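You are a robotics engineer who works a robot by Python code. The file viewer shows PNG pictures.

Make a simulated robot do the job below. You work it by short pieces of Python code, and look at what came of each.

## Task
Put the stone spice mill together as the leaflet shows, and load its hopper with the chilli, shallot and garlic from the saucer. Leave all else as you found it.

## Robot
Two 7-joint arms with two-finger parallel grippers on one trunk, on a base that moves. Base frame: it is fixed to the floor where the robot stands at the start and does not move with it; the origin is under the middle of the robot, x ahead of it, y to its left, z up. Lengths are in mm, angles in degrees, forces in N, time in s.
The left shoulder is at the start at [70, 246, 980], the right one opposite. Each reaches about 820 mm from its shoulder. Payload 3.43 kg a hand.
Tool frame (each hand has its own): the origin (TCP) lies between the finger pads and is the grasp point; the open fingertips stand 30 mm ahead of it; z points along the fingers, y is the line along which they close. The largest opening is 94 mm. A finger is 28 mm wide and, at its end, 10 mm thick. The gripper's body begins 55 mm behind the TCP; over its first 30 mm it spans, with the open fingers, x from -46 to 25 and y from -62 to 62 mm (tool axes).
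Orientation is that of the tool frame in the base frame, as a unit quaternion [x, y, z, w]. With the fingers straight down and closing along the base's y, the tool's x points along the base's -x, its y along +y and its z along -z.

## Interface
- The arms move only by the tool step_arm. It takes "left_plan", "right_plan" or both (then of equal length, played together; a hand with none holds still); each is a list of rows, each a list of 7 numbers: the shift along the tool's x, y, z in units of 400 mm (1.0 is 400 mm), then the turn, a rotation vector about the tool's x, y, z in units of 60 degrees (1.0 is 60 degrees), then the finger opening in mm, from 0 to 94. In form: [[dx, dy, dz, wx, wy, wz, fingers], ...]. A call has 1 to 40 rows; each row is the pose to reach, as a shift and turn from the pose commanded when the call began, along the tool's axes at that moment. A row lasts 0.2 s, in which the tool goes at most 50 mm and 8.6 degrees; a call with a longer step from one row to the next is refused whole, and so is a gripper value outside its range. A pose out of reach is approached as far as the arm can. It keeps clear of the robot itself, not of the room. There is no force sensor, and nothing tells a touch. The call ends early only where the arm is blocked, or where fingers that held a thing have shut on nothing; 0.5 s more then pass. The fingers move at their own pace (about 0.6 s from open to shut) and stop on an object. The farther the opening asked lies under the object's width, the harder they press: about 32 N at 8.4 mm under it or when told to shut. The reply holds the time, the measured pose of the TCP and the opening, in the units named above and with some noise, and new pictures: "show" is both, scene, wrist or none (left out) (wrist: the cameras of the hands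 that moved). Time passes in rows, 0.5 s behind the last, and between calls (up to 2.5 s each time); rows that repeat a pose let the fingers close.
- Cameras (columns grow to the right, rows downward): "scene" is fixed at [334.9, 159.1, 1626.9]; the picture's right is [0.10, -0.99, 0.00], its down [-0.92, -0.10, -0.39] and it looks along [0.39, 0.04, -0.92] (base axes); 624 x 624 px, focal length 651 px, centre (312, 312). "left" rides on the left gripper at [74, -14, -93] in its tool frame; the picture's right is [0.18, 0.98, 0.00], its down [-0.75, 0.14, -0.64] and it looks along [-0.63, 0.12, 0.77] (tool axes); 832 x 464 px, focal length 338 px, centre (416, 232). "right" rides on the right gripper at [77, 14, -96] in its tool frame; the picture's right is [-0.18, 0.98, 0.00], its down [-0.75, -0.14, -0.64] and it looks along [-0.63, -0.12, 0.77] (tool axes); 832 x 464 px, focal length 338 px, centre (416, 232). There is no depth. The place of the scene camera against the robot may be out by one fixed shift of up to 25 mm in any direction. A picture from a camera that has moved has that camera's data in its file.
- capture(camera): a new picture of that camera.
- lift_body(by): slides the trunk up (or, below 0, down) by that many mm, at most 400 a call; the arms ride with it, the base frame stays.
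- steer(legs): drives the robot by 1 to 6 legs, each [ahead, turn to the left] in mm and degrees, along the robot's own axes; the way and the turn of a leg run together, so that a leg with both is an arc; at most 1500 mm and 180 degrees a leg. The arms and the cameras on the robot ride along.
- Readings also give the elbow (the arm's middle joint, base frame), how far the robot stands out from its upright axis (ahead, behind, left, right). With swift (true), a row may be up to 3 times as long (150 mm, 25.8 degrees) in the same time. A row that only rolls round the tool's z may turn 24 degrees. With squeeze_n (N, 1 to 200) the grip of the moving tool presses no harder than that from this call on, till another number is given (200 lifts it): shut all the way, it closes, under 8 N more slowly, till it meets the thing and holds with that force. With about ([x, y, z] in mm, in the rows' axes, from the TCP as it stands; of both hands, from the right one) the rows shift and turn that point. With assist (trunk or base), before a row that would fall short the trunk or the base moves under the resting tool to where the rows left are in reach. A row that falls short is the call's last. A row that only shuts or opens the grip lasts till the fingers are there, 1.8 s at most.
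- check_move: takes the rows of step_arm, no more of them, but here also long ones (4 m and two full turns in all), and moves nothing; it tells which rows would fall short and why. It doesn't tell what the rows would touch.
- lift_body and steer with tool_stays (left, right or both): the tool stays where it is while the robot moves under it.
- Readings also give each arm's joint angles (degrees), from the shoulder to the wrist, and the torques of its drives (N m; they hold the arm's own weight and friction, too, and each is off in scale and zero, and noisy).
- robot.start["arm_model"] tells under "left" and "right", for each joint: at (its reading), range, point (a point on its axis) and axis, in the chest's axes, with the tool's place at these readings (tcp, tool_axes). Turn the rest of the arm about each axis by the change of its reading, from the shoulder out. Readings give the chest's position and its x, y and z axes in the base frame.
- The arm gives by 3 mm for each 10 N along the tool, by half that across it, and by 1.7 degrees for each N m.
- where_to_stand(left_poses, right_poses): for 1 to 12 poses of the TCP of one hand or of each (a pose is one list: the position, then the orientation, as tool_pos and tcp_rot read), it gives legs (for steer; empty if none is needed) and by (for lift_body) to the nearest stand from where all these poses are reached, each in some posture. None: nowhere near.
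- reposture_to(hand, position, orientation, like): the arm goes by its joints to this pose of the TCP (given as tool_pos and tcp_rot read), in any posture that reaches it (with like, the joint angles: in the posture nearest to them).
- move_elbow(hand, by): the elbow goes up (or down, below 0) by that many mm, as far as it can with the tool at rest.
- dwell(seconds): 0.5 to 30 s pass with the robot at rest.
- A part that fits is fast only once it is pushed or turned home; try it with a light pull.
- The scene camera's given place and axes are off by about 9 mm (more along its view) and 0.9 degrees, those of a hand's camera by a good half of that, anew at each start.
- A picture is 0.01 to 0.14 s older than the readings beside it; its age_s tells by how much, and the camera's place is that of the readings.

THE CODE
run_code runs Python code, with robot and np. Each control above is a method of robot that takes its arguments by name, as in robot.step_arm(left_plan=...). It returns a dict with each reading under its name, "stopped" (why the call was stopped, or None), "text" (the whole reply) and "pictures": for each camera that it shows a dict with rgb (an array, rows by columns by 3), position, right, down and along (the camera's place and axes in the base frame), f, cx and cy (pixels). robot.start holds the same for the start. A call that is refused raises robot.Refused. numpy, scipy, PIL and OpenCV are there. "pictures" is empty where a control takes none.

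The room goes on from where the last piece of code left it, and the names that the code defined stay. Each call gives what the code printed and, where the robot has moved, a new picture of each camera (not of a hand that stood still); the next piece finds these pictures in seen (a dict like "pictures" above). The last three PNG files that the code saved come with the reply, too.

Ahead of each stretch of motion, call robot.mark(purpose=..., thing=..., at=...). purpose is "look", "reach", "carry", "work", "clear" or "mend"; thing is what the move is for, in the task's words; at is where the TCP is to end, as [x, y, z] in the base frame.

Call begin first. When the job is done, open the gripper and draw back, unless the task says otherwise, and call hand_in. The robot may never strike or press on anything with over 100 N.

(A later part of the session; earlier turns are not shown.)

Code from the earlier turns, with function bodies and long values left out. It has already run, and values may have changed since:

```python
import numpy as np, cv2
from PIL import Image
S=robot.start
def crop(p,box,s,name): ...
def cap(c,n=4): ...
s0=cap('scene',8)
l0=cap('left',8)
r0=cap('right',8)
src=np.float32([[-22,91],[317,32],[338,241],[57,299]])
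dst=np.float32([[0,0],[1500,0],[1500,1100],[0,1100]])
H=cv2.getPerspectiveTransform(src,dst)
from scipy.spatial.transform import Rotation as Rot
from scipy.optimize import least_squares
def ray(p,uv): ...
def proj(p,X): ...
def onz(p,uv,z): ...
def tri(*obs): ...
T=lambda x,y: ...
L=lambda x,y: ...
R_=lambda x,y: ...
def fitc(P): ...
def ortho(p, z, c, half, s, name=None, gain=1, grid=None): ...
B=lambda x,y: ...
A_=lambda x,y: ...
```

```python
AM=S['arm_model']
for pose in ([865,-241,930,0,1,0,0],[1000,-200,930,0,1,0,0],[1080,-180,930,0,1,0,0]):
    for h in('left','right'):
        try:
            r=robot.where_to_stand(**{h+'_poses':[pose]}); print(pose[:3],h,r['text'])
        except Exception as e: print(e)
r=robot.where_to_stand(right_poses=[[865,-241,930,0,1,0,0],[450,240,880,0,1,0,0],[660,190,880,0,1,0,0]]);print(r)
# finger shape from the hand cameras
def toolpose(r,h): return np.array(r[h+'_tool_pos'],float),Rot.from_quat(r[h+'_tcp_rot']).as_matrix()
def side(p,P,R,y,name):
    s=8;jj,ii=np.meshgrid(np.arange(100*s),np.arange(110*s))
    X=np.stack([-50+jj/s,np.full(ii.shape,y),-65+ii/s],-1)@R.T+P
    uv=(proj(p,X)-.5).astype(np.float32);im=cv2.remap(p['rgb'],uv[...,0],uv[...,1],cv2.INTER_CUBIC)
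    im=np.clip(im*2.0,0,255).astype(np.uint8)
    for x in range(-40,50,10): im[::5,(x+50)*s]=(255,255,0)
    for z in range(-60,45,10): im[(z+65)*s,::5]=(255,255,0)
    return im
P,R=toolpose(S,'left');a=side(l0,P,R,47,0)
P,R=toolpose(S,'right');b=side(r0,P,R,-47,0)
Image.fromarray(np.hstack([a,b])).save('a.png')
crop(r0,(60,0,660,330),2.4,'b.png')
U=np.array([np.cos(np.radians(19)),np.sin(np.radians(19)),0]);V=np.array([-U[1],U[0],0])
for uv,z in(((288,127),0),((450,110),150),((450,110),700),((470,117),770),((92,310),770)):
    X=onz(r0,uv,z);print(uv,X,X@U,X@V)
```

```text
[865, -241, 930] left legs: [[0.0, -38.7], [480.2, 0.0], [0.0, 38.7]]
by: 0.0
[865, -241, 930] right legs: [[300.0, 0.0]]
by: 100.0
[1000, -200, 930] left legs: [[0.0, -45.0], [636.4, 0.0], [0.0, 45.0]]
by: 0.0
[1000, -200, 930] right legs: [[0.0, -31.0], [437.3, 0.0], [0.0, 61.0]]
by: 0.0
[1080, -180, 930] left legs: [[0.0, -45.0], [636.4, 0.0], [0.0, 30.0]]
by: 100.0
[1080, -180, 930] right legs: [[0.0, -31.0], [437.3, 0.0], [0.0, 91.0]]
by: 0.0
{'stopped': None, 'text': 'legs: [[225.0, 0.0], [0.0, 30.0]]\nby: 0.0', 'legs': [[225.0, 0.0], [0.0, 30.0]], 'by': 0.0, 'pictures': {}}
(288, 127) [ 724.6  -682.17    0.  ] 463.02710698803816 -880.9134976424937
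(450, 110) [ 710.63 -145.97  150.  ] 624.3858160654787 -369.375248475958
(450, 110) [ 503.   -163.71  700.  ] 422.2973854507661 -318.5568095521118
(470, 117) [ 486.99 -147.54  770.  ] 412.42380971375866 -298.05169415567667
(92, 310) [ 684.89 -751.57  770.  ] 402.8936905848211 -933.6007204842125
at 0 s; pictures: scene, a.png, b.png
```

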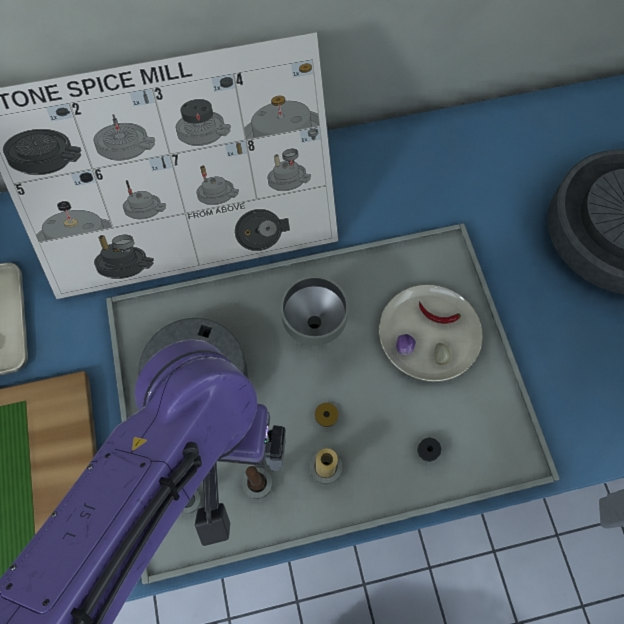

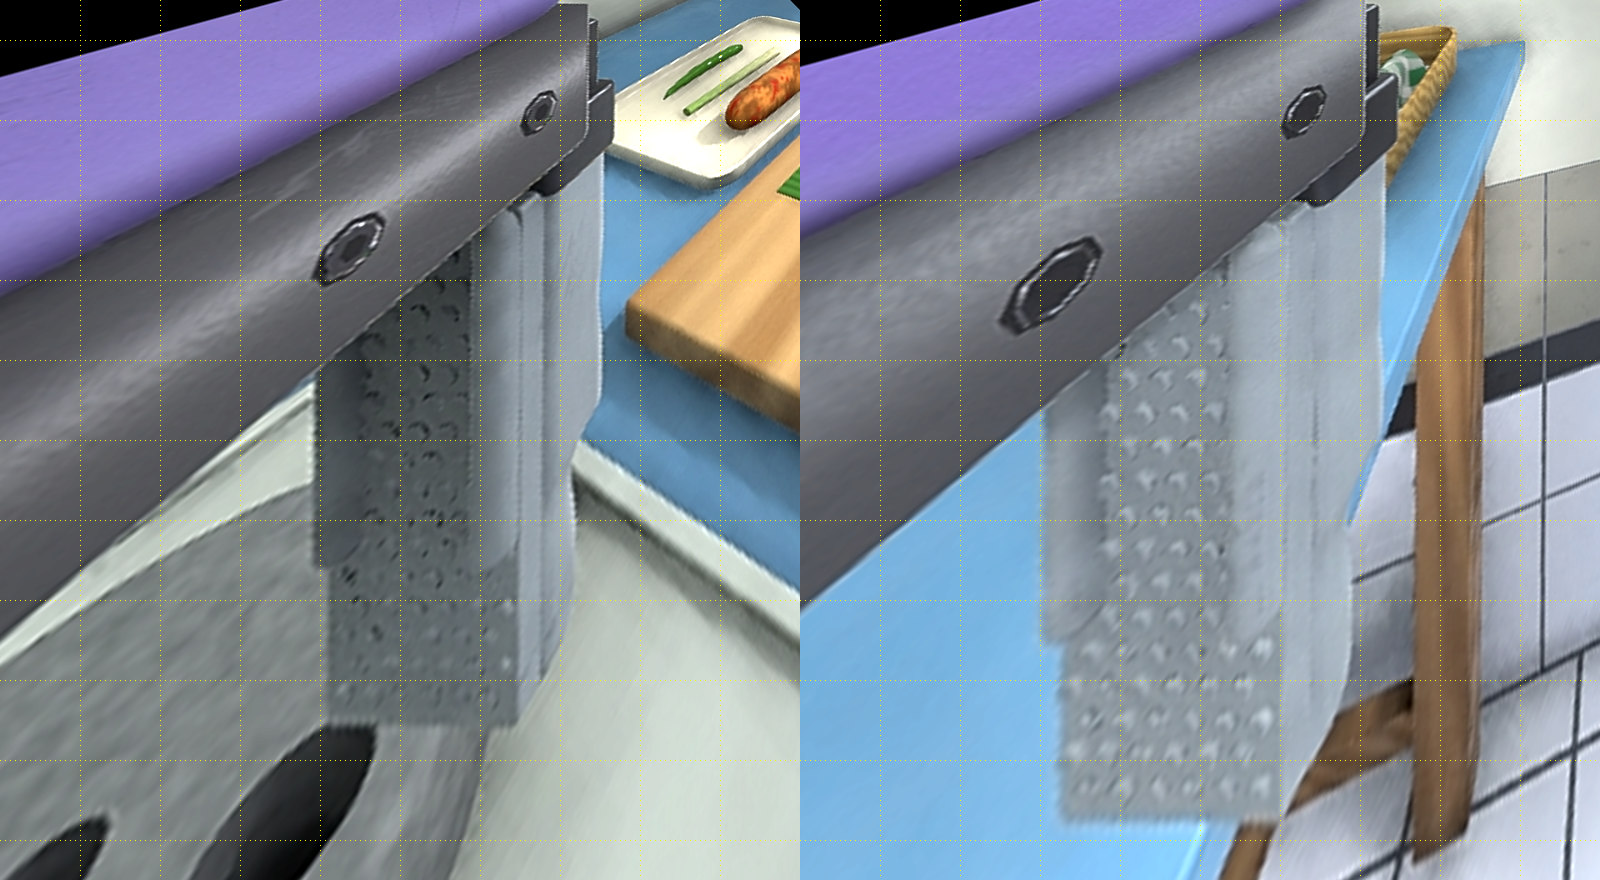

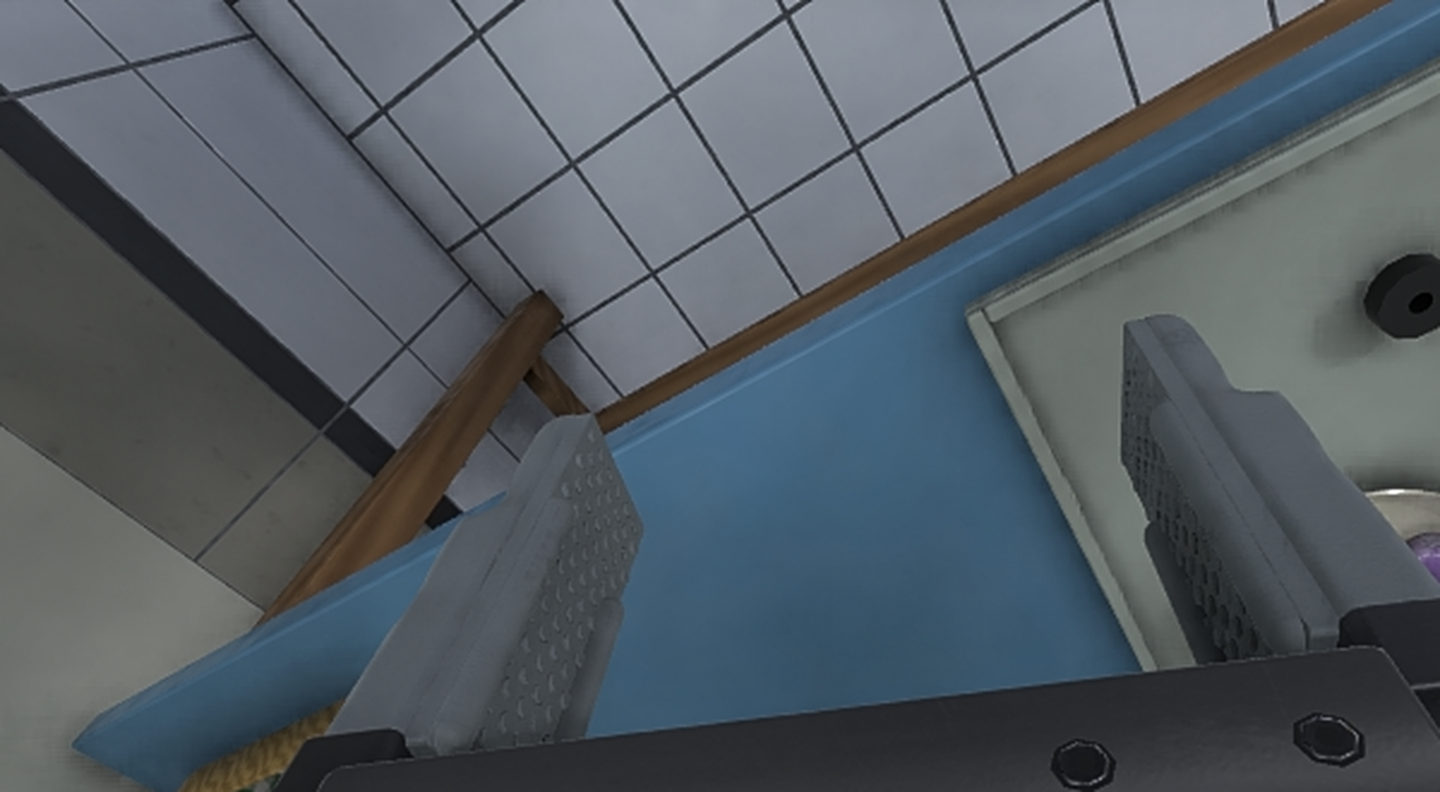

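```python
def zoom(p,box,s,name=None,gain=1.0,step=10,pts=None,gamma=1.0):
    rgb=p['rgb'] if isinstance(p,dict) else p
    x0,y0,x1,y1=[int(v) for v in box]
    im=np.array(Image.fromarray(rgb).crop((x0,y0,x1,y1)).resize((int((x1-x0)*s),int((y1-y0)*s)),Image.BICUBIC))
    im=np.clip(255*(im/255.)**gamma*gain,0,255).astype(np.uint8).copy()
    if step:
        for x in range(-(-x0//step)*step,x1,step):
            j=int((x-x0)*s); im[::8,j]=(255,255,0); cv2.putText(im,str(x),(j+2,12),0,0.4,(255,255,0),1)
        for y in range(-(-y0//step)*step,y1,step):
            i=int((y-y0)*s); im[i,::8]=(255,255,0); cv2.putText(im,str(y),(2,i-2),0,0.4,(255,255,0),1)
    if pts is not None:
        for k,PP in enumerate(pts):
            for q in np.atleast_2d(PP):
                if np.all(np.abs(q)<5000): cv2.circle(im,(int((q[0]-x0)*s),int((q[1]-y0)*s)),1,[(255,0,0),(0,255,0),(0,255,255),(255,0,255)][k%4],-1)
    if name: Image.fromarray(im).save(name)
    return im
def save(ims,name,ax=1):
    if ax==1:
        h=max(i.shape[0] for i in ims); ims=[np.pad(i,((0,h-i.shape[0]),(0,4),(0,0))) for i in ims]
    else:
        w=max(i.shape[1] for i in ims); ims=[np.pad(i,((0,4),(0,w-i.shape[1]),(0,0))) for i in ims]
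    Image.fromarray(np.concatenate(ims,ax)).save(name)
save([zoom(l0,(280,130,350,240),10,gain=1.8),zoom(l0,(500,165,570,275),10,gain=1.8)],'a.png')
save([zoom(r0,(275,160,345,270),10,gain=1.6),zoom(r0,(510,120,580,230),10,gain=1.6)],'b.png')
for i in range(3):
    q=robot.capture(camera='left'); print(q.keys(),{k:v for k,v in q['pictures']['left'].items() if k!='rgb'})
for h,p in(('left',S['pictures']['left']),('right',S['pictures']['right'])):
    P,R=toolpose(S,h); print(h,R.T@(p['position']-P),np.round(R.T@np.c_[p['right'],p['down'],p['along']],4).tolist())
```

```text
dict_keys(['stopped', 'text', 'taken', 'pictures']) {'position': array([ 383.2,  235.1, 1059.7]), 'right': array([-0.18,  0.98,  0.  ]), 'down': array([0.75, 0.14, 0.64]), 'along': array([ 0.63,  0.12, -0.77]), 'f': 338.2, 'cx': 416.0, 'cy': 232.0, 'age_s': 0.04}
dict_keys(['stopped', 'text', 'taken', 'pictures']) {'position': array([ 383.2,  235.1, 1059.7]), 'right': array([-0.18,  0.98,  0.  ]), 'down': array([0.75, 0.14, 0.64]), 'along': array([ 0.63,  0.12, -0.77]), 'f': 338.2, 'cx': 416.0, 'cy': 232.0, 'age_s': 0.04}
dict_keys(['stopped', 'text', 'taken', 'pictures']) {'position': array([ 383.2,  235.1, 1059.7]), 'right': array([-0.18,  0.98,  0.  ]), 'down': array([0.75, 0.14, 0.64]), 'along': array([ 0.63,  0.12, -0.77]), 'f': 338.2, 'cx': 416.0, 'cy': 232.0, 'age_s': 0.04}
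left [ 74.69 -13.7  -92.55] [[0.1835, -0.7525, -0.6324], [0.983, 0.1407, 0.1179], [0.0003, -0.6434, 0.7655]]
right [ 75.7  14.4 -94.5] [[-0.183, -0.7541, -0.6306], [0.9831, -0.1405, -0.1173], [-0.0001, -0.6415, 0.7672]]
at 0 s; pictures: a.png, b.png
```

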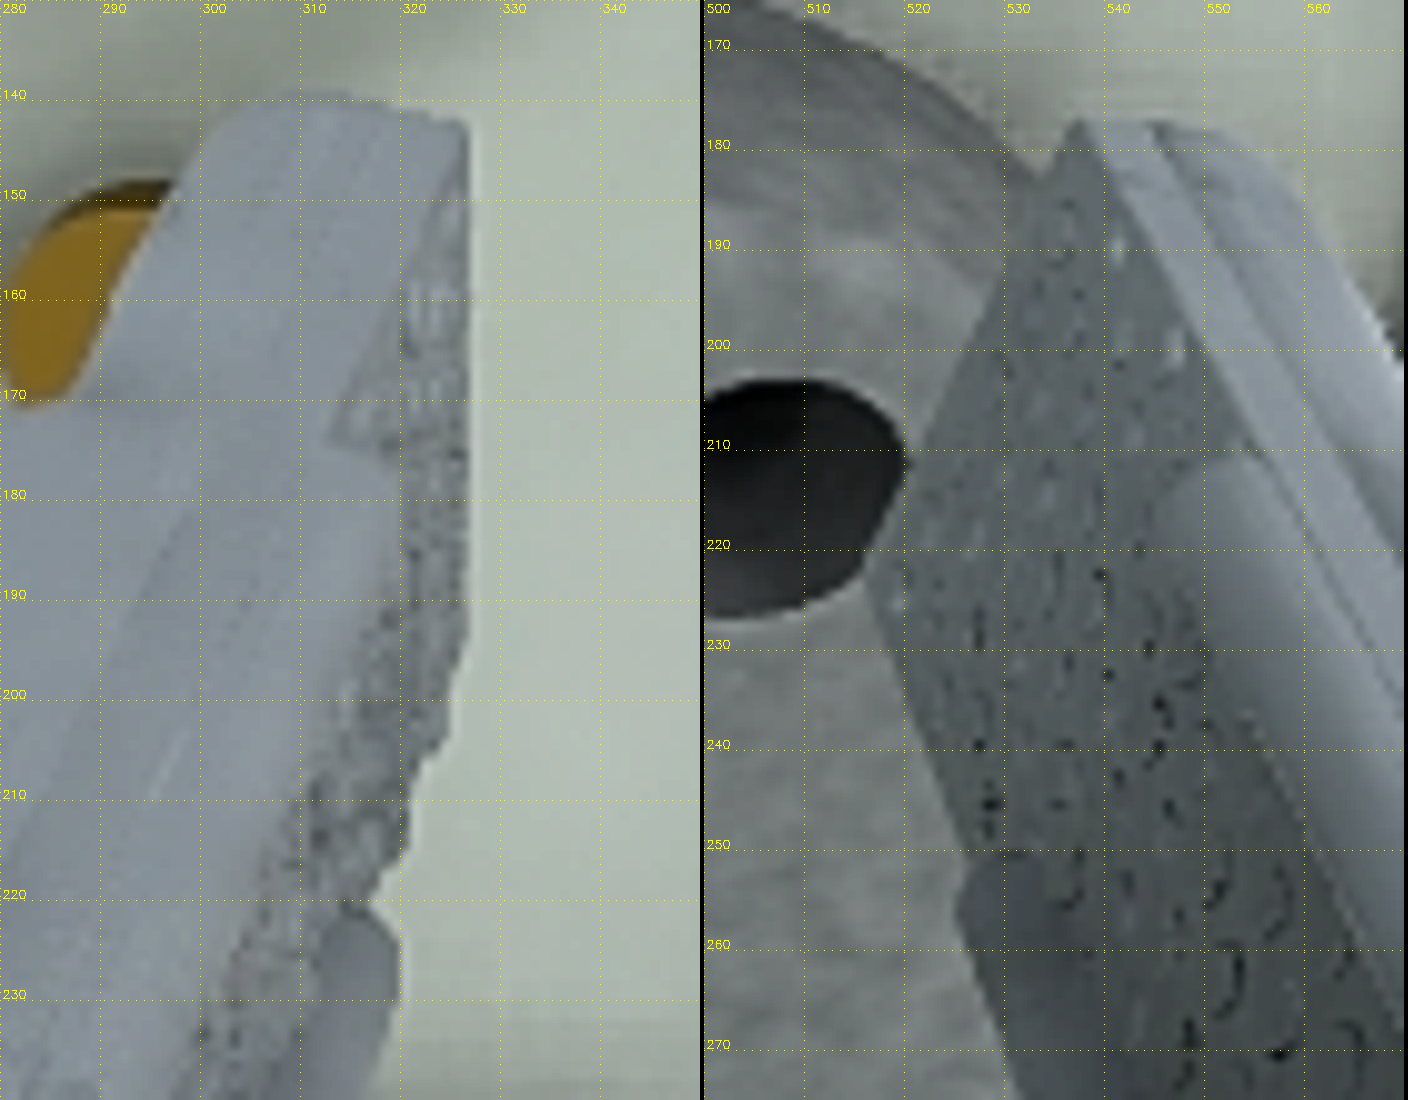

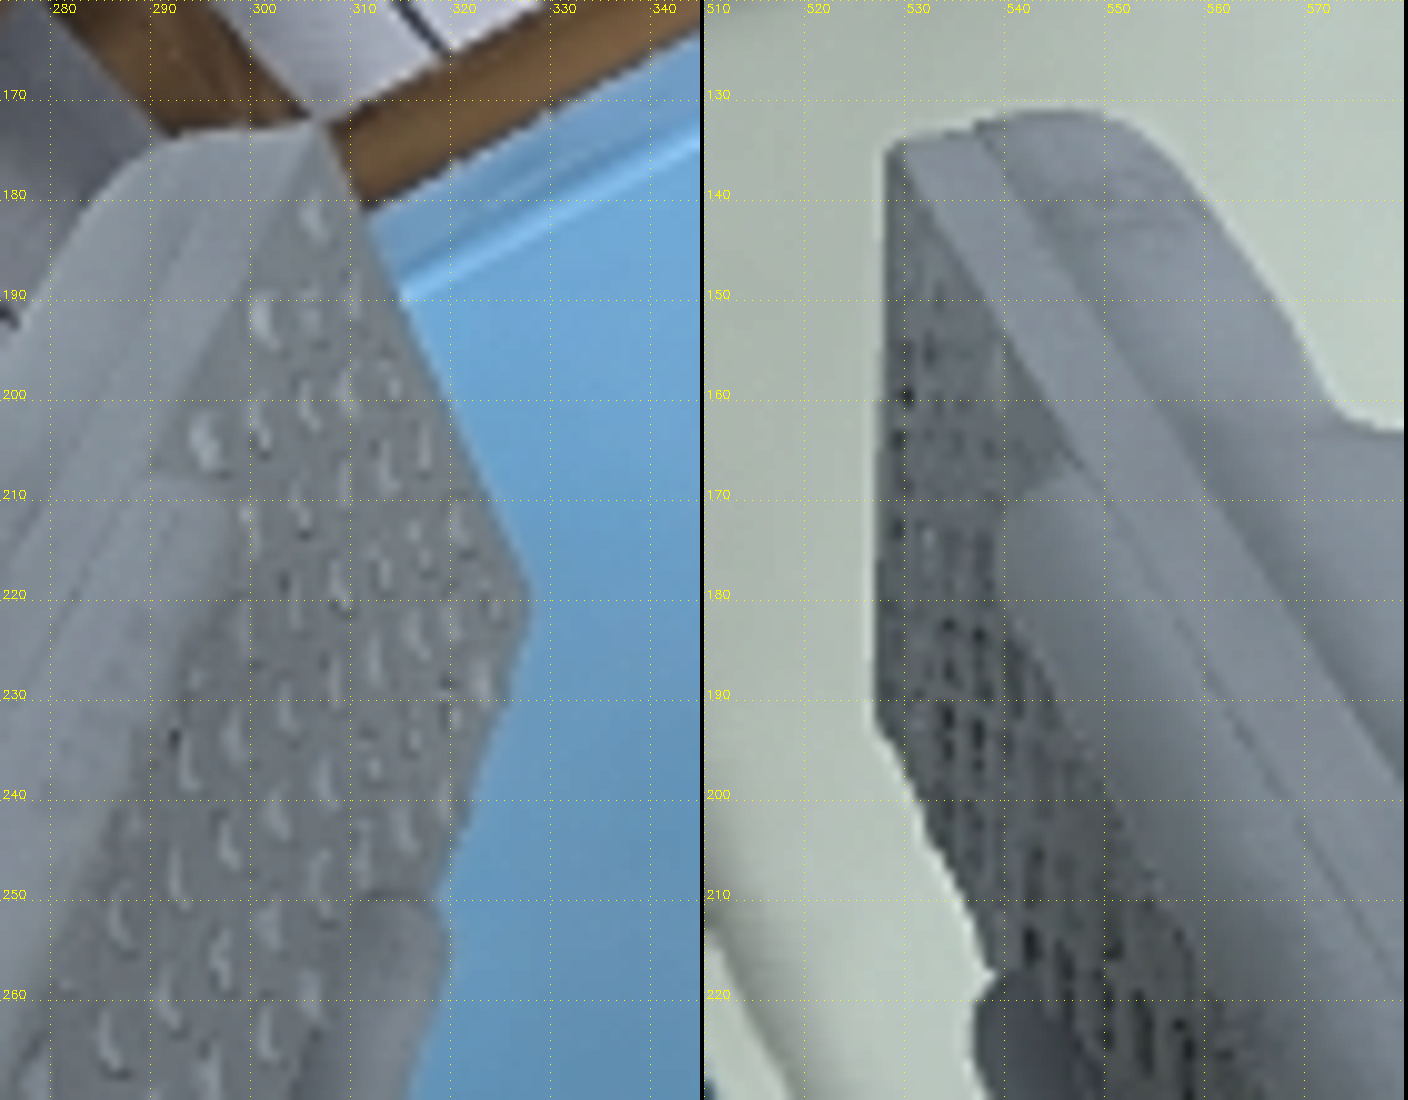

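```python
save([zoom(l0,(255,285,385,335),8,gain=2.5),zoom(l0,(540,315,670,365),8,gain=2.5),zoom(r0,(185,320,315,370),8,gain=2.5),zoom(r0,(495,290,635,340),8,gain=2.5)],'a.png',0)
NOM={'left':(np.array([74.4,-13.9,-92.8]),None),'right':(np.array([76.5,14.3,-95.5]),None)}
for h in NOM:
    p=S['pictures'][h];Rt=np.array(AM[h]['tool_axes']).T
    M=Rt.T@np.c_[p['right'],p['down'],p['along']]
    Pt=np.array(AM[h]['tcp'])+[0,0,980]
    print(h,Rt.T@(p['position']-Pt))
    NOM[h]=(NOM[h][0],Rot.from_matrix(M).as_matrix())
tipobs={'left':[(326.7,142.3),(326.8,194),(537,177),(516,222.5)],'right':[(307,172),(328.5,220),(528,134.5),(527,192)]}
def camtool(h,x):
    M=NOM[h][1]@Rot.from_rotvec(np.radians(x[3:6])).as_matrix()
    return dict(position=NOM[h][0]+x[:3],right=M[:,0],down=M[:,1],along=M[:,2],f=338.2,cx=416.,cy=232.)
def res(x):
    w=x[12];o=[]
    for i,h in enumerate(('left','right')):
        c=camtool(h,x[6*i:6*i+6])
        X=np.array([[w,-47,30],[-w,-47,30],[w,47,30],[-w,47,30]])
        o+=list(((proj(c,X)-tipobs[h])/0.5).ravel())+list(x[6*i:6*i+3]/4)+list(x[6*i+3:6*i+6]/0.35)
    return np.array(o)
s=least_squares(res,np.r_[np.zeros(12),13]);print(s.x,s.fun)
```

```text
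left [ 74.18 -13.4  -92.61]
right [ 75.94  15.01 -94.74]
[  7.5   -6.92 -10.8   -0.11  -0.35   0.11   0.91  -0.45  -3.85   0.11  -0.23  -0.28  13.47] [ 0.71 -0.77 -0.81  0.97  0.61 -0.35 -0.75  0.28  1.87 -1.73 -2.7  -0.3  -0.99  0.32 -0.07  0.   -0.35  0.52  0.75  1.24 -0.45 -1.85  0.23 -0.11 -0.96  0.32
 -0.66 -0.81]
at 0 s; pictures: a.png
```

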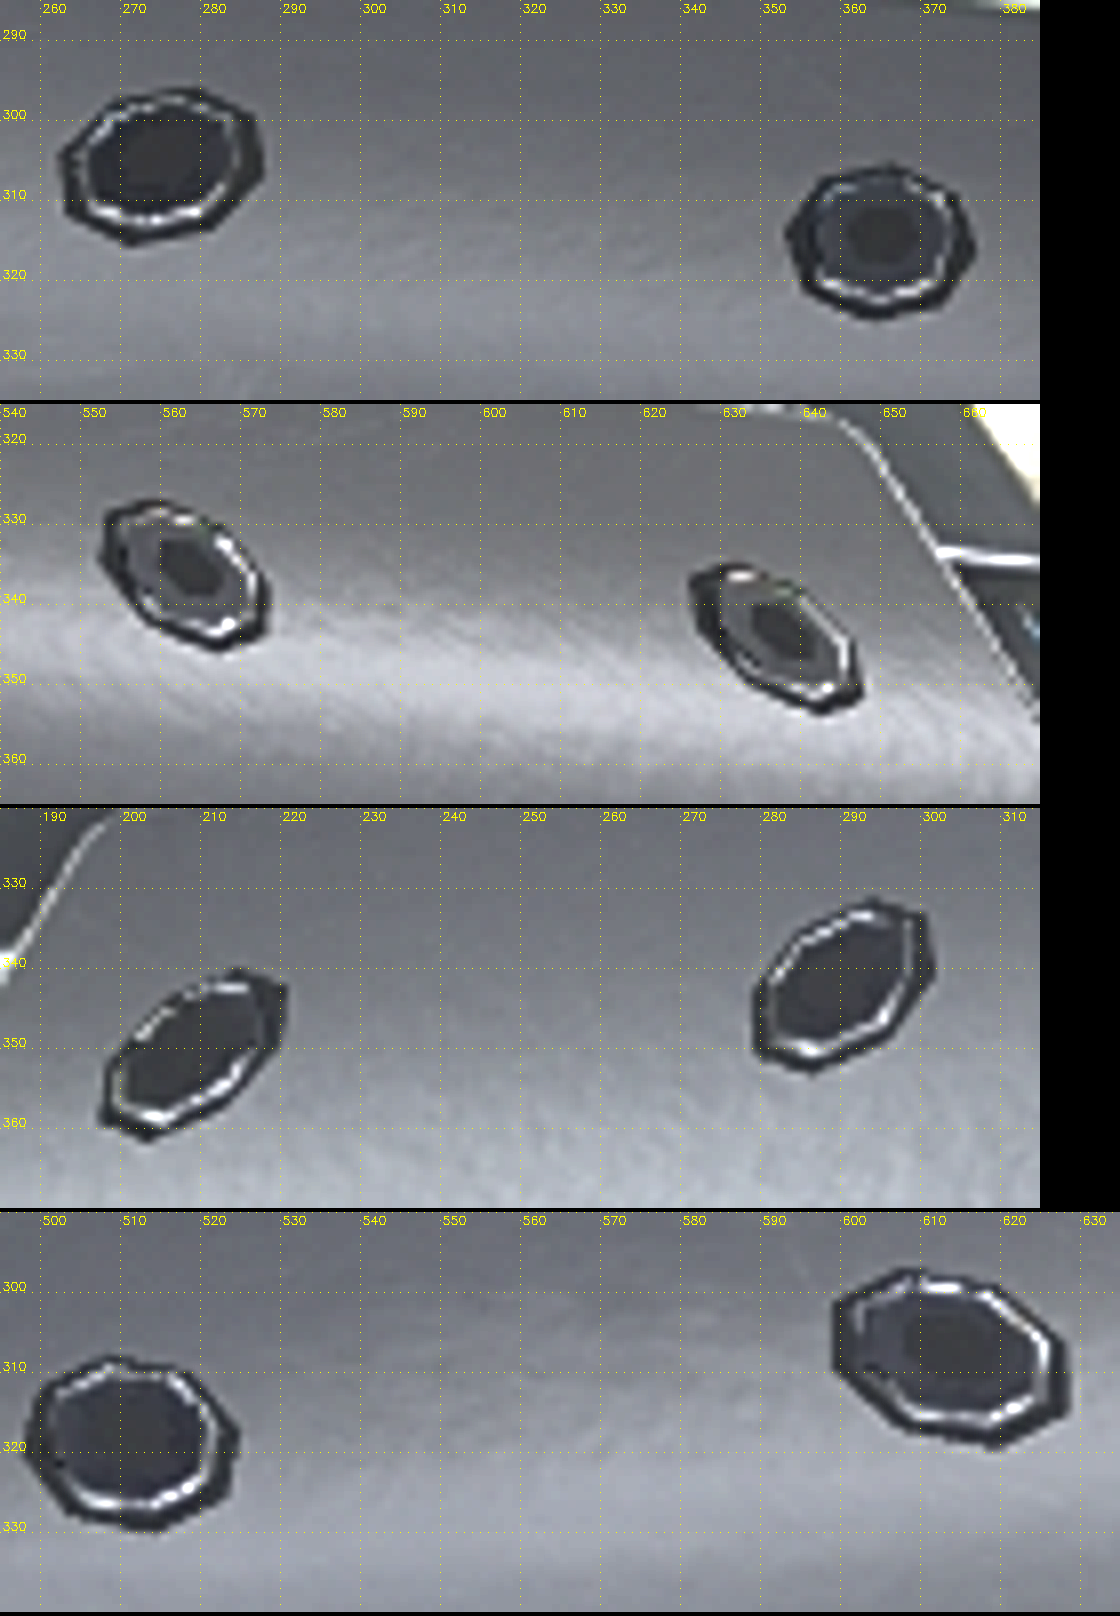

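```python
from scipy.ndimage import map_coordinates, gaussian_filter
scrobs={'left':[(275.0,305.7),(365.0,315.2),(563.2,336.5),(637.2,344.4)],'right':[(209.1,351.0),(290.4,342.1),(511.5,319.0),(613.8,308.3)]}
VIEWS={}
def addview(name,p,h):
    M=np.c_[p['right'],p['down'],p['along']];M=Rot.from_matrix(M).as_matrix()
    VIEWS[name]=dict(h=h,rgb=p['rgb'],pos=np.array(p['position'],float),M=M,f=p['f'],cx=p['cx'],cy=p['cy'],d=np.zeros(6))
CAL={'left':s.x[:6].copy(),'right':s.x[6:12].copy(),'scene':np.zeros(6)}
FING=np.array([13.5,0.,30.,15.,-45.,25.,46.])
def cam(name,cal=None,d=None):
    v=VIEWS[name];h=v['h'];x=(CAL if cal is None else cal)[h];d=v['d'] if d is None else d
    if h=='scene': pos=v['pos']+x[:3];M=v['M']@Rot.from_rotvec(np.radians(x[3:])).as_matrix()
    else:
        Rt=v['M']@NOM[h][1].T;pos=v['pos']+Rt@x[:3]+d[:3];M=v['M']@Rot.from_rotvec(np.radians(x[3:]+d[3:])).as_matrix()
    return dict(position=pos,right=M[:,0],down=M[:,1],along=M[:,2],f=v['f'],cx=v['cx'],cy=v['cy'],rgb=v['rgb'])
addview('s0',s0,'scene');addview('l0',l0,'left');addview('r0',r0,'right')
def onzv(p,UV,z):
    UV=np.atleast_2d(UV);d=p['along']+np.outer((UV[:,0]-p['cx'])/p['f'],p['right'])+np.outer((UV[:,1]-p['cy'])/p['f'],p['down'])
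    return p['position']+d*((z-p['position'][2])/d[:,2])[:,None]
def circ(c,a=None):
    a=np.radians(np.arange(0,360,6) if a is None else a)
    return np.c_[c[0]+c[3]*np.cos(a),c[1]+c[3]*np.sin(a),np.full(len(a),c[2])]
def cres(p,UV,c):
    f=lambda W:np.linalg.norm(onzv(p,W,c[2])[:,:2]-c[:2],axis=1)-c[3]
    e=f(UV);gx=(f(UV+[.1,0])-e)*10;gy=(f(UV+[0,.1])-e)*10
    return e/np.hypot(gx,gy)
def snap(p,uv,n,w=2.5,thr=3,pol=0):
    im=p['rgb'].astype(float);t=np.arange(-w-1,w+1.01,.1);out=[];keep=[]
    Q=uv[:,None,:]+t[None,:,None]*n[:,None,:]-.5
    pr=np.stack([map_coordinates(im[...,k],[Q[...,1],Q[...,0]],order=1,mode='nearest') for k in range(3)],-1)
    g=gaussian_filter(pr,(0,6,0),order=(0,1,0))*10
    m=np.linalg.norm(g,axis=-1) if pol==0 else pol*g.sum(-1)/1.73
    for i in range(len(uv)):
        k=np.argmax(m[i,10:-10])+10
        q=uv[i]+t[k]*n[i]
        if m[i,k]>thr and 10<k<len(t)-11 and 2<q[0]<im.shape[1]-2 and 2<q[1]<im.shape[0]-2: out.append(q)
    return np.array(out).reshape(-1,2)
def edges(p,c,a=None,w=2.5,thr=3,pol=0,it=3,fixr=False):
    c=np.array(c,float);a=np.arange(0,360,8.) if a is None else np.array(a,float)
    for k in range(it):
        uv=proj(p,circ(c,a));t=proj(p,circ(c,a+.5))-uv;n=np.c_[t[:,1],-t[:,0]];n/=np.linalg.norm(n,axis=1)[:,None]
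        n*=np.sign(((uv-proj(p,c[:3]))*n).sum(1))[:,None]
        E=snap(p,uv,n,w if k==0 else min(w,1.5),thr,pol)
        if fixr:
            q=least_squares(lambda x:cres(p,E,np.r_[x,c[2:]]),c[:2],loss='cauchy',f_scale=.4);c[:2]=q.x
        else:
            q=least_squares(lambda x:cres(p,E,np.r_[x[:2],c[2],x[2]]),c[[0,1,3]],loss='cauchy',f_scale=.4);c[[0,1,3]]=q.x
    ok=np.abs(q.fun)<.7
    return E[ok],c
CIR={};COBS={};PTS={};POBS={}
def obsc(view,name,uv=None,z=None,r=None,**k):
    p=cam(view)
    c=CIR[name].copy() if name in CIR else np.zeros(4)
    if z is not None:c[2]=z
    if r is not None:c[3]=r
    if uv is not None:c[:2]=onz(p,uv,c[2])[:2]
    E,c=edges(p,c,**k);COBS[view,name]=E
    if name not in CIR:CIR[name]=c
    print(view,name,len(E),c,'rms %.2f'%np.std(cres(p,E,c)))
def showobs(view,box,s,gain=1.5):
    p=cam(view);return zoom(p,box,s,gain=gain,step=50,pts=[np.vstack([E for (v,n),E in COBS.items() if v==view])])
COAX=[]
def BA(show=True):
    cn=[n for n in CIR if any(k[1]==n for k in COBS)];pn=list(PTS);vn=[v for v in VIEWS if VIEWS[v]['h']!='scene' and (any(k[0]==v for k in COBS) or any(k[0]==v for k in POBS))]
    x0=np.concatenate([CAL['left'],CAL['right'],CAL['scene'],FING]+[CIR[n] for n in cn]+[PTS[n] for n in pn]+[VIEWS[v]['d'] for v in vn])
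    def un(x):
        cal={'left':x[:6],'right':x[6:12],'scene':x[12:18]};F=x[18:25];i=25
        C={n:x[i+4*k:i+4*k+4] for k,n in enumerate(cn)};i+=4*len(cn)
        P={n:x[i+3*k:i+3*k+3] for k,n in enumerate(pn)};i+=3*len(pn)
        D={n:x[i+6*k:i+6*k+6] for k,n in enumerate(vn)}
        return cal,F,C,P,D
    used=set(k[0] for k in COBS)|set(k[0] for k in POBS)
    def res(x):
        cal,F,C,P,D=un(x);o=[]
        cams={v:cam(v,cal,D.get(v)) for v in used}
        for h in('left','right'):
            c=camtool(h,cal[h]);g=47+F[1];w=F[0]
            o+=[((proj(c,np.array([[w,-g,F[2]],[-w,-g,F[2]],[w,g,F[2]],[-w,g,F[2]]]))-tipobs[h])/.5).ravel(),cal[h][:3]/5,cal[h][3:]/.5]
            o+=[((proj(c,np.array([[F[3],y,F[4]] for y in(-F[6],-F[5],F[5],F[6])]))-scrobs[h])/.4).ravel()]
        o+=[cal['scene'][:3]/15,cal['scene'][3:]/.8,[F[1]/.7,(F[2]-30)/1.]]
        for v in vn:o+=[D[v][:3]/.4,D[v][3:]/.08]
        for (v,n),E in COBS.items():o+=[cres(cams[v],E,C[n])/.3*min(1,np.sqrt(10/len(E)))]
        for (v,n),uv in POBS.items():o+=[(proj(cams[v],P[n])-uv)/.6]
        for n in cn:o+=[[(C[n][2]-CIR[n][2])/50]]
        for a,b in COAX:
            if a in C and b in C:o+=[(C[a][:2]-C[b][:2])/.3]
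        for a,b in SAMEZ:
            if a in C and b in C:o+=[[(C[a][2]-C[b][2])/.2]]
        return np.concatenate(o)
    q=least_squares(res,x0,loss='soft_l1',max_nfev=15);cal,F,C,P,D=un(q.x)
    CAL.update({k:v.copy() for k,v in cal.items()});FING[:]=F;CIR.update({k:v.copy() for k,v in C.items()});PTS.update(P)
    for v in vn:VIEWS[v]['d']=D[v].copy()
    sd=un(np.sqrt(np.diag(np.linalg.pinv(q.jac.T@q.jac))))
    if show:
        print('cost',q.cost,'F',F)
        for h in cal:print(h,cal[h],'+-',sd[0][h])
        for n in cn:print(n,C[n],'+-',sd[2][n],{v:round(float(np.sqrt(np.mean(cres(cam(v),E,C[n])**2))),2) for (v,m),E in COBS.items() if m==n})
        for n in pn:print(n,P[n],{v:(proj(cam(v),P[n])-uv).round(1).tolist() for (v,m),uv in POBS.items() if m==n})
        for v in vn:print(v,D[v])
SAMEZ=[('st_c','st_feed'),('st_c','st_top'),('h_sp','h_peg'),('h_peg','h_sl')]
obsc('l0','sl_in',L(144,405),862,7);obsc('s0','sl_in',T(710,717))
obsc('l0','st_c',L(917,872),828,8.7);obsc('l0','st_feed',L(1001,752),828,13.3,a=np.arange(120,410,8))
obsc('l0','st_top',L(917,872),828,69,a=np.arange(-70,55,4),w=4);obsc('s0','st_top',T(308,450),a=np.arange(-80,80,4),w=4)
COAX+=[('st_c','st_top')]
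obsc('r0','wa_in',R_(697,391),782,4.2);obsc('s0','wa_in',T(710,582))
obsc('r0','nut_in',R_(276,378),790,4.2);obsc('l0','nut_in',A_(459,190),thr=2);obsc('s0','nut_in',T(1019,686),thr=2)
obsc('s0','saucer',T(1023,337),792,71);obsc('l0','saucer',a=np.arange(130,360,5),w=4);obsc('r0','saucer',a=np.arange(60,170,5),w=4)
obsc('s0','hop_top',T(673,268),875,41,a=np.arange(-90,90,6),w=3)
obsc('l0','h_sp',L(1047,182),792,18.5,a=np.arange(60,300,6));obsc('l0','h_peg',L(621,252),792,19.5,a=np.arange(60,300,6));obsc('l0','h_sl',L(225,316),792,20,a=np.arange(30,240,6))
save([showobs('l0',(80,0,580,310),3)],'a.png');save([showobs('s0',(120,260,500,520),3)],'b.png');save([showobs('r0',(600,0,832,320),3)],'c.png')
```

```text
l0 sl_in 45 [472.63 146.44 862.     7.25] rms 0.10
s0 sl_in 45 [472.98 156.06 862.     7.09] rms 0.08
l0 st_c 45 [586.51 331.08 828.     8.7 ] rms 0.12
l0 st_feed 37 [542.45 339.24 828.    13.41] rms 0.13
l0 st_top 21 [589.17 330.43 828.    66.95] rms 0.31
s0 st_top 33 [579.1  341.26 828.    67.  ] rms 0.29
r0 wa_in 45 [551.37 156.91 782.     4.47] rms 0.11
s0 wa_in 45 [545.96 161.76 782.     4.11] rms 0.08
r0 nut_in 45 [517.98  16.87 790.     4.25] rms 0.10
l0 nut_in 45 [520.67  -0.76 790.     4.34] rms 0.12
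s0 nut_in 45 [512.91  25.57 790.     3.77] rms 0.10
s0 saucer 45 [672.98  30.52 792.    70.97] rms 0.19
l0 saucer 21 [673.3   23.81 792.    68.87] rms 0.37
r0 saucer 7 [672.38  27.36 792.    67.88] rms 0.31
s0 hop_top 30 [658.48 189.51 875.    39.49] rms 0.09
l0 h_sp 22 [420.53 315.25 792.    18.34] rms 0.30
l0 h_peg 40 [450.96 226.52 792.    19.31] rms 0.15
l0 h_sl 35 [480.8  139.76 792.    21.46] rms 0.15
at 0 s; pictures: a.png, b.png, c.png
```

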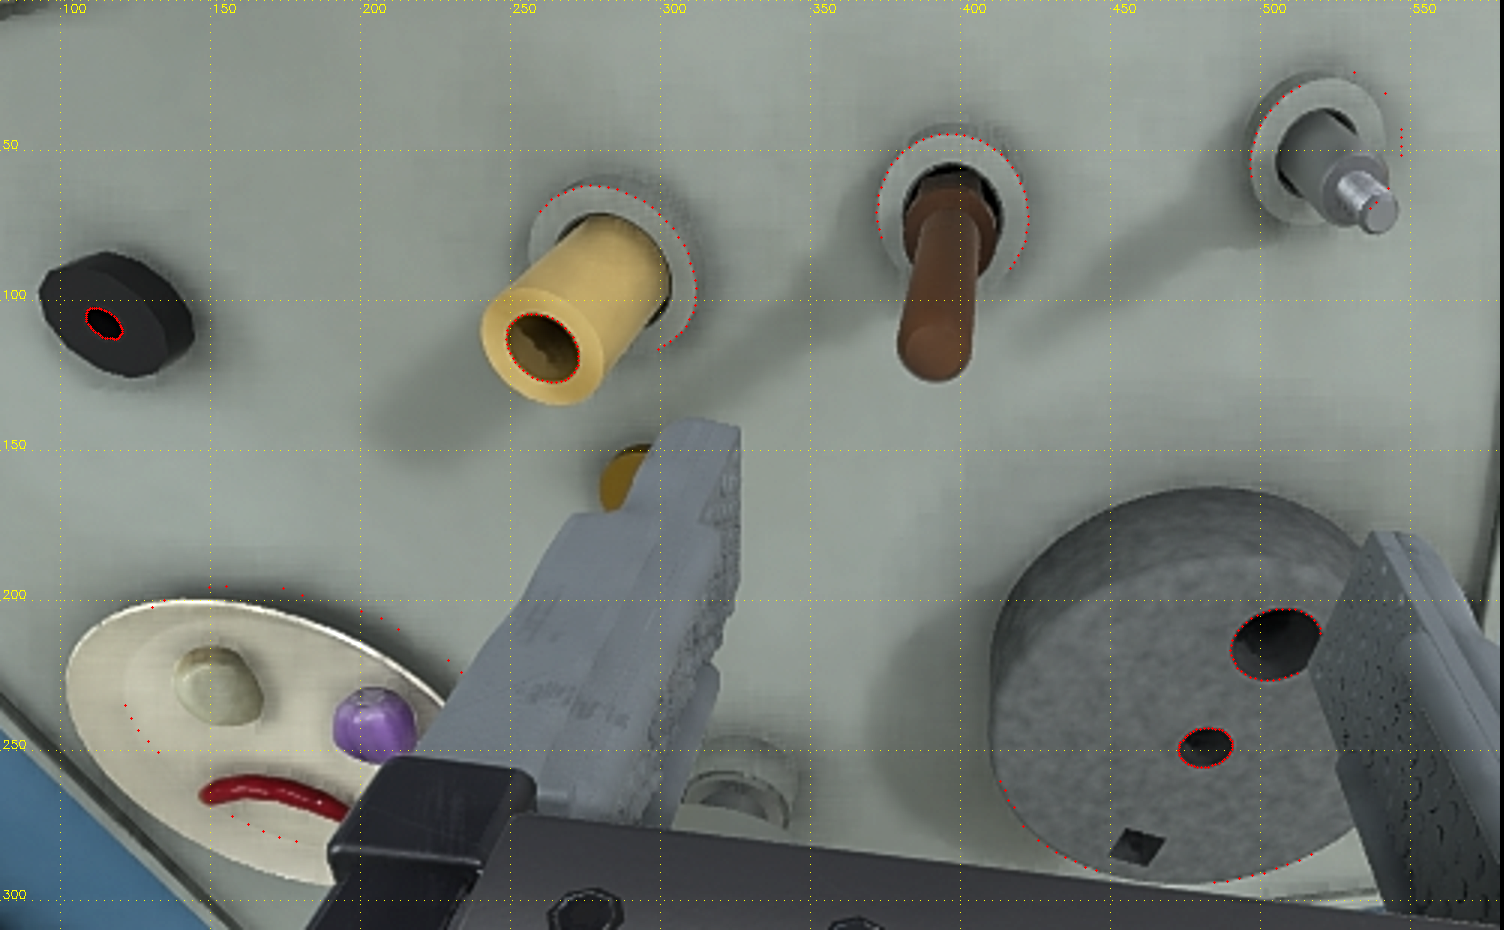

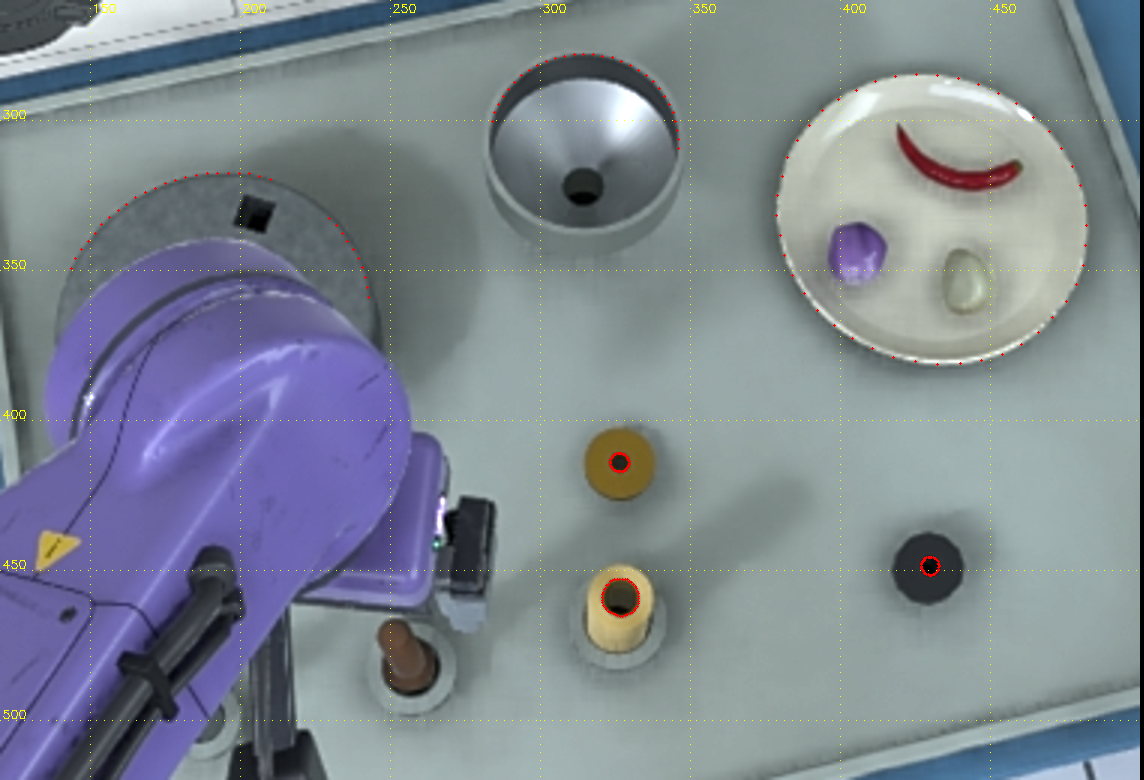

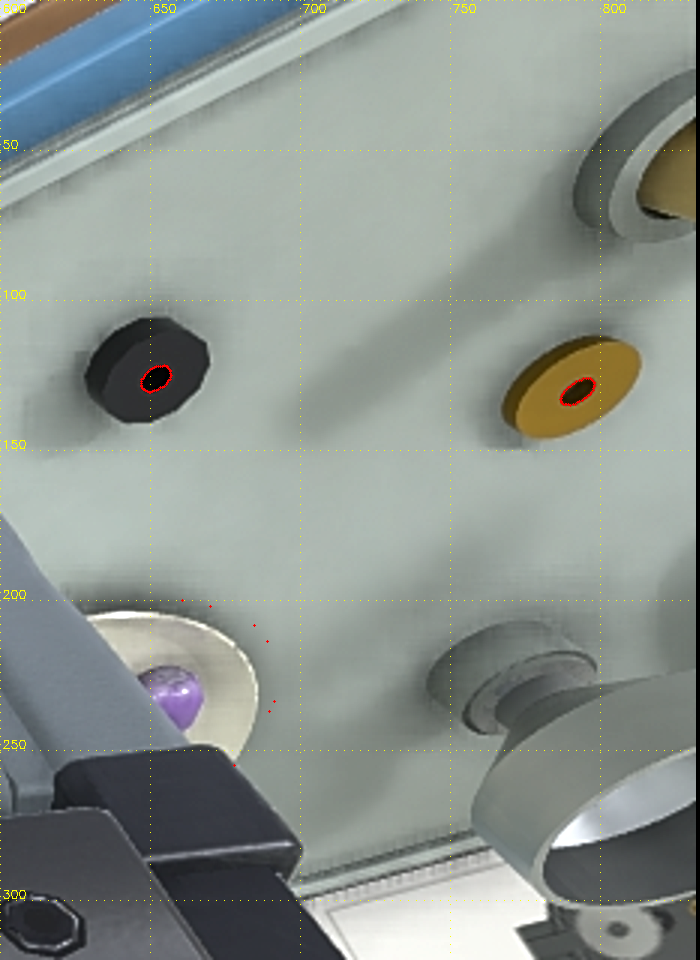

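```python
for k in[('l0','saucer'),('r0','saucer'),('l0','h_sp')]:del COBS[k]
del CIR['h_sp']
PTS['sq']=np.array([630,327,828.]);POBS['s0','sq']=np.array(T(345,334));POBS['l0','sq']=np.array(L(836.5,988))
BA(False)
obsc('l0','saucer',(183,250),a=np.arange(130,360,5),w=5,pol=-1,it=4);
obsc('s0','h_peg',T(503,790),a=np.arange(90,300,6));obsc('s0','h_sl',T(709,741),a=np.arange(90,270,6))
obsc('r0','hop_top',a=np.arange(150,360,6),w=4)
obsc('l0','h_sp',(519.5,50.5),z=CIR['h_peg'][2],r=17.5,a=np.arange(60,300,6),w=1.5)
obsc('l0','sp_top',(539.5,70.7),z=850,r=3.8,a=np.arange(-120,120,8),w=1.5)
BA()
save([showobs('l0',(80,0,580,310),3)],'a.png');save([showobs('r0',(600,0,832,320),3),showobs('s0',(220,400,400,520),4)],'c.png')
```

```text
l0 saucer 28 [665.67  31.39 794.64  67.92] rms 0.30
s0 h_peg 35 [450.16 232.1  790.99  18.6 ] rms 0.17
s0 h_sl 28 [479.3  148.24 790.98  20.53] rms 0.21
r0 hop_top 12 [670.84 162.07 875.91  22.96] rms 0.30
l0 h_sp 17 [418.02 316.67 790.99  16.51] rms 0.35
l0 sp_top 27 [420.6  313.21 850.     4.03] rms 0.14
cost 204.27974270177816 F [ 13.06  -0.77  32.46  18.11 -55.08  22.8   41.51]
left [  3.89 -10.31  -6.77   0.53   0.93   0.34] +- [1.78 1.03 3.38 0.22 0.3  0.13]
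right [-1.88  1.36  0.75  0.41 -0.93 -0.28] +- [1.72 0.68 3.34 0.27 0.24 0.13]
scene [-1.93 -0.35  2.17  0.23  0.54 -0.39] +- [5.74 7.05 9.45 0.34 0.43 0.27]
sl_in [477.45 147.89 850.02   7.36] +- [3.43 4.96 5.29 0.14] {'l0': 0.17, 's0': 0.31}
st_c [582.11 333.12 828.62   8.47] +- [4.71 6.9  5.53 0.18] {'l0': 0.13}
st_feed [539.63 341.13 828.56  13.08] +- [4.2  6.97 5.53 0.24] {'l0': 0.11}
st_top [582.1  333.   828.72  66.41] +- [4.72 6.92 5.53 1.13] {'l0': 0.33, 's0': 0.31}
wa_in [547.89 152.93 786.2    4.27] +- [4.24 5.14 6.63 0.1 ] {'r0': 0.16, 's0': 0.2}
nut_in [515.54  16.08 794.96   4.05] +- [3.84 4.69 6.13 0.09] {'r0': 0.14, 'l0': 0.16, 's0': 0.37}
saucer [678.92  20.87 789.12  71.67] +- [6.18 5.04 6.71 1.28] {'s0': 0.3, 'l0': 0.24}
hop_top [661.7  181.57 878.11  38.87] +- [5.72 5.39 5.77 0.76] {'s0': 0.27, 'r0': 2.95}
h_peg [450.5  230.9  791.93  18.9 ] +- [3.27 5.68 6.07 0.33] {'l0': 0.17, 's0': 0.25}
h_sl [479.67 146.65 792.02  20.79] +- [3.47 5.02 6.07 0.36] {'l0': 0.23, 's0': 0.34}
h_sp [418.05 315.97 791.87  16.22] +- [3.17 6.63 6.08 0.31] {'l0': 0.36}
sp_top [419.64 313.64 850.01   3.97] +- [ 9.47 20.74 50.    0.92] {'l0': 0.14}
sq [630.84 323.89 828.02] {'s0': [-0.4, -0.2], 'l0': [0.0, -0.2]}
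l0 [ 1.4   2.56 -0.19  0.01 -0.17  0.18]
r0 [ 0.77  2.42 -0.18 -0.31  0.91 -0.22]
at 0 s; pictures: a.png, c.png
```

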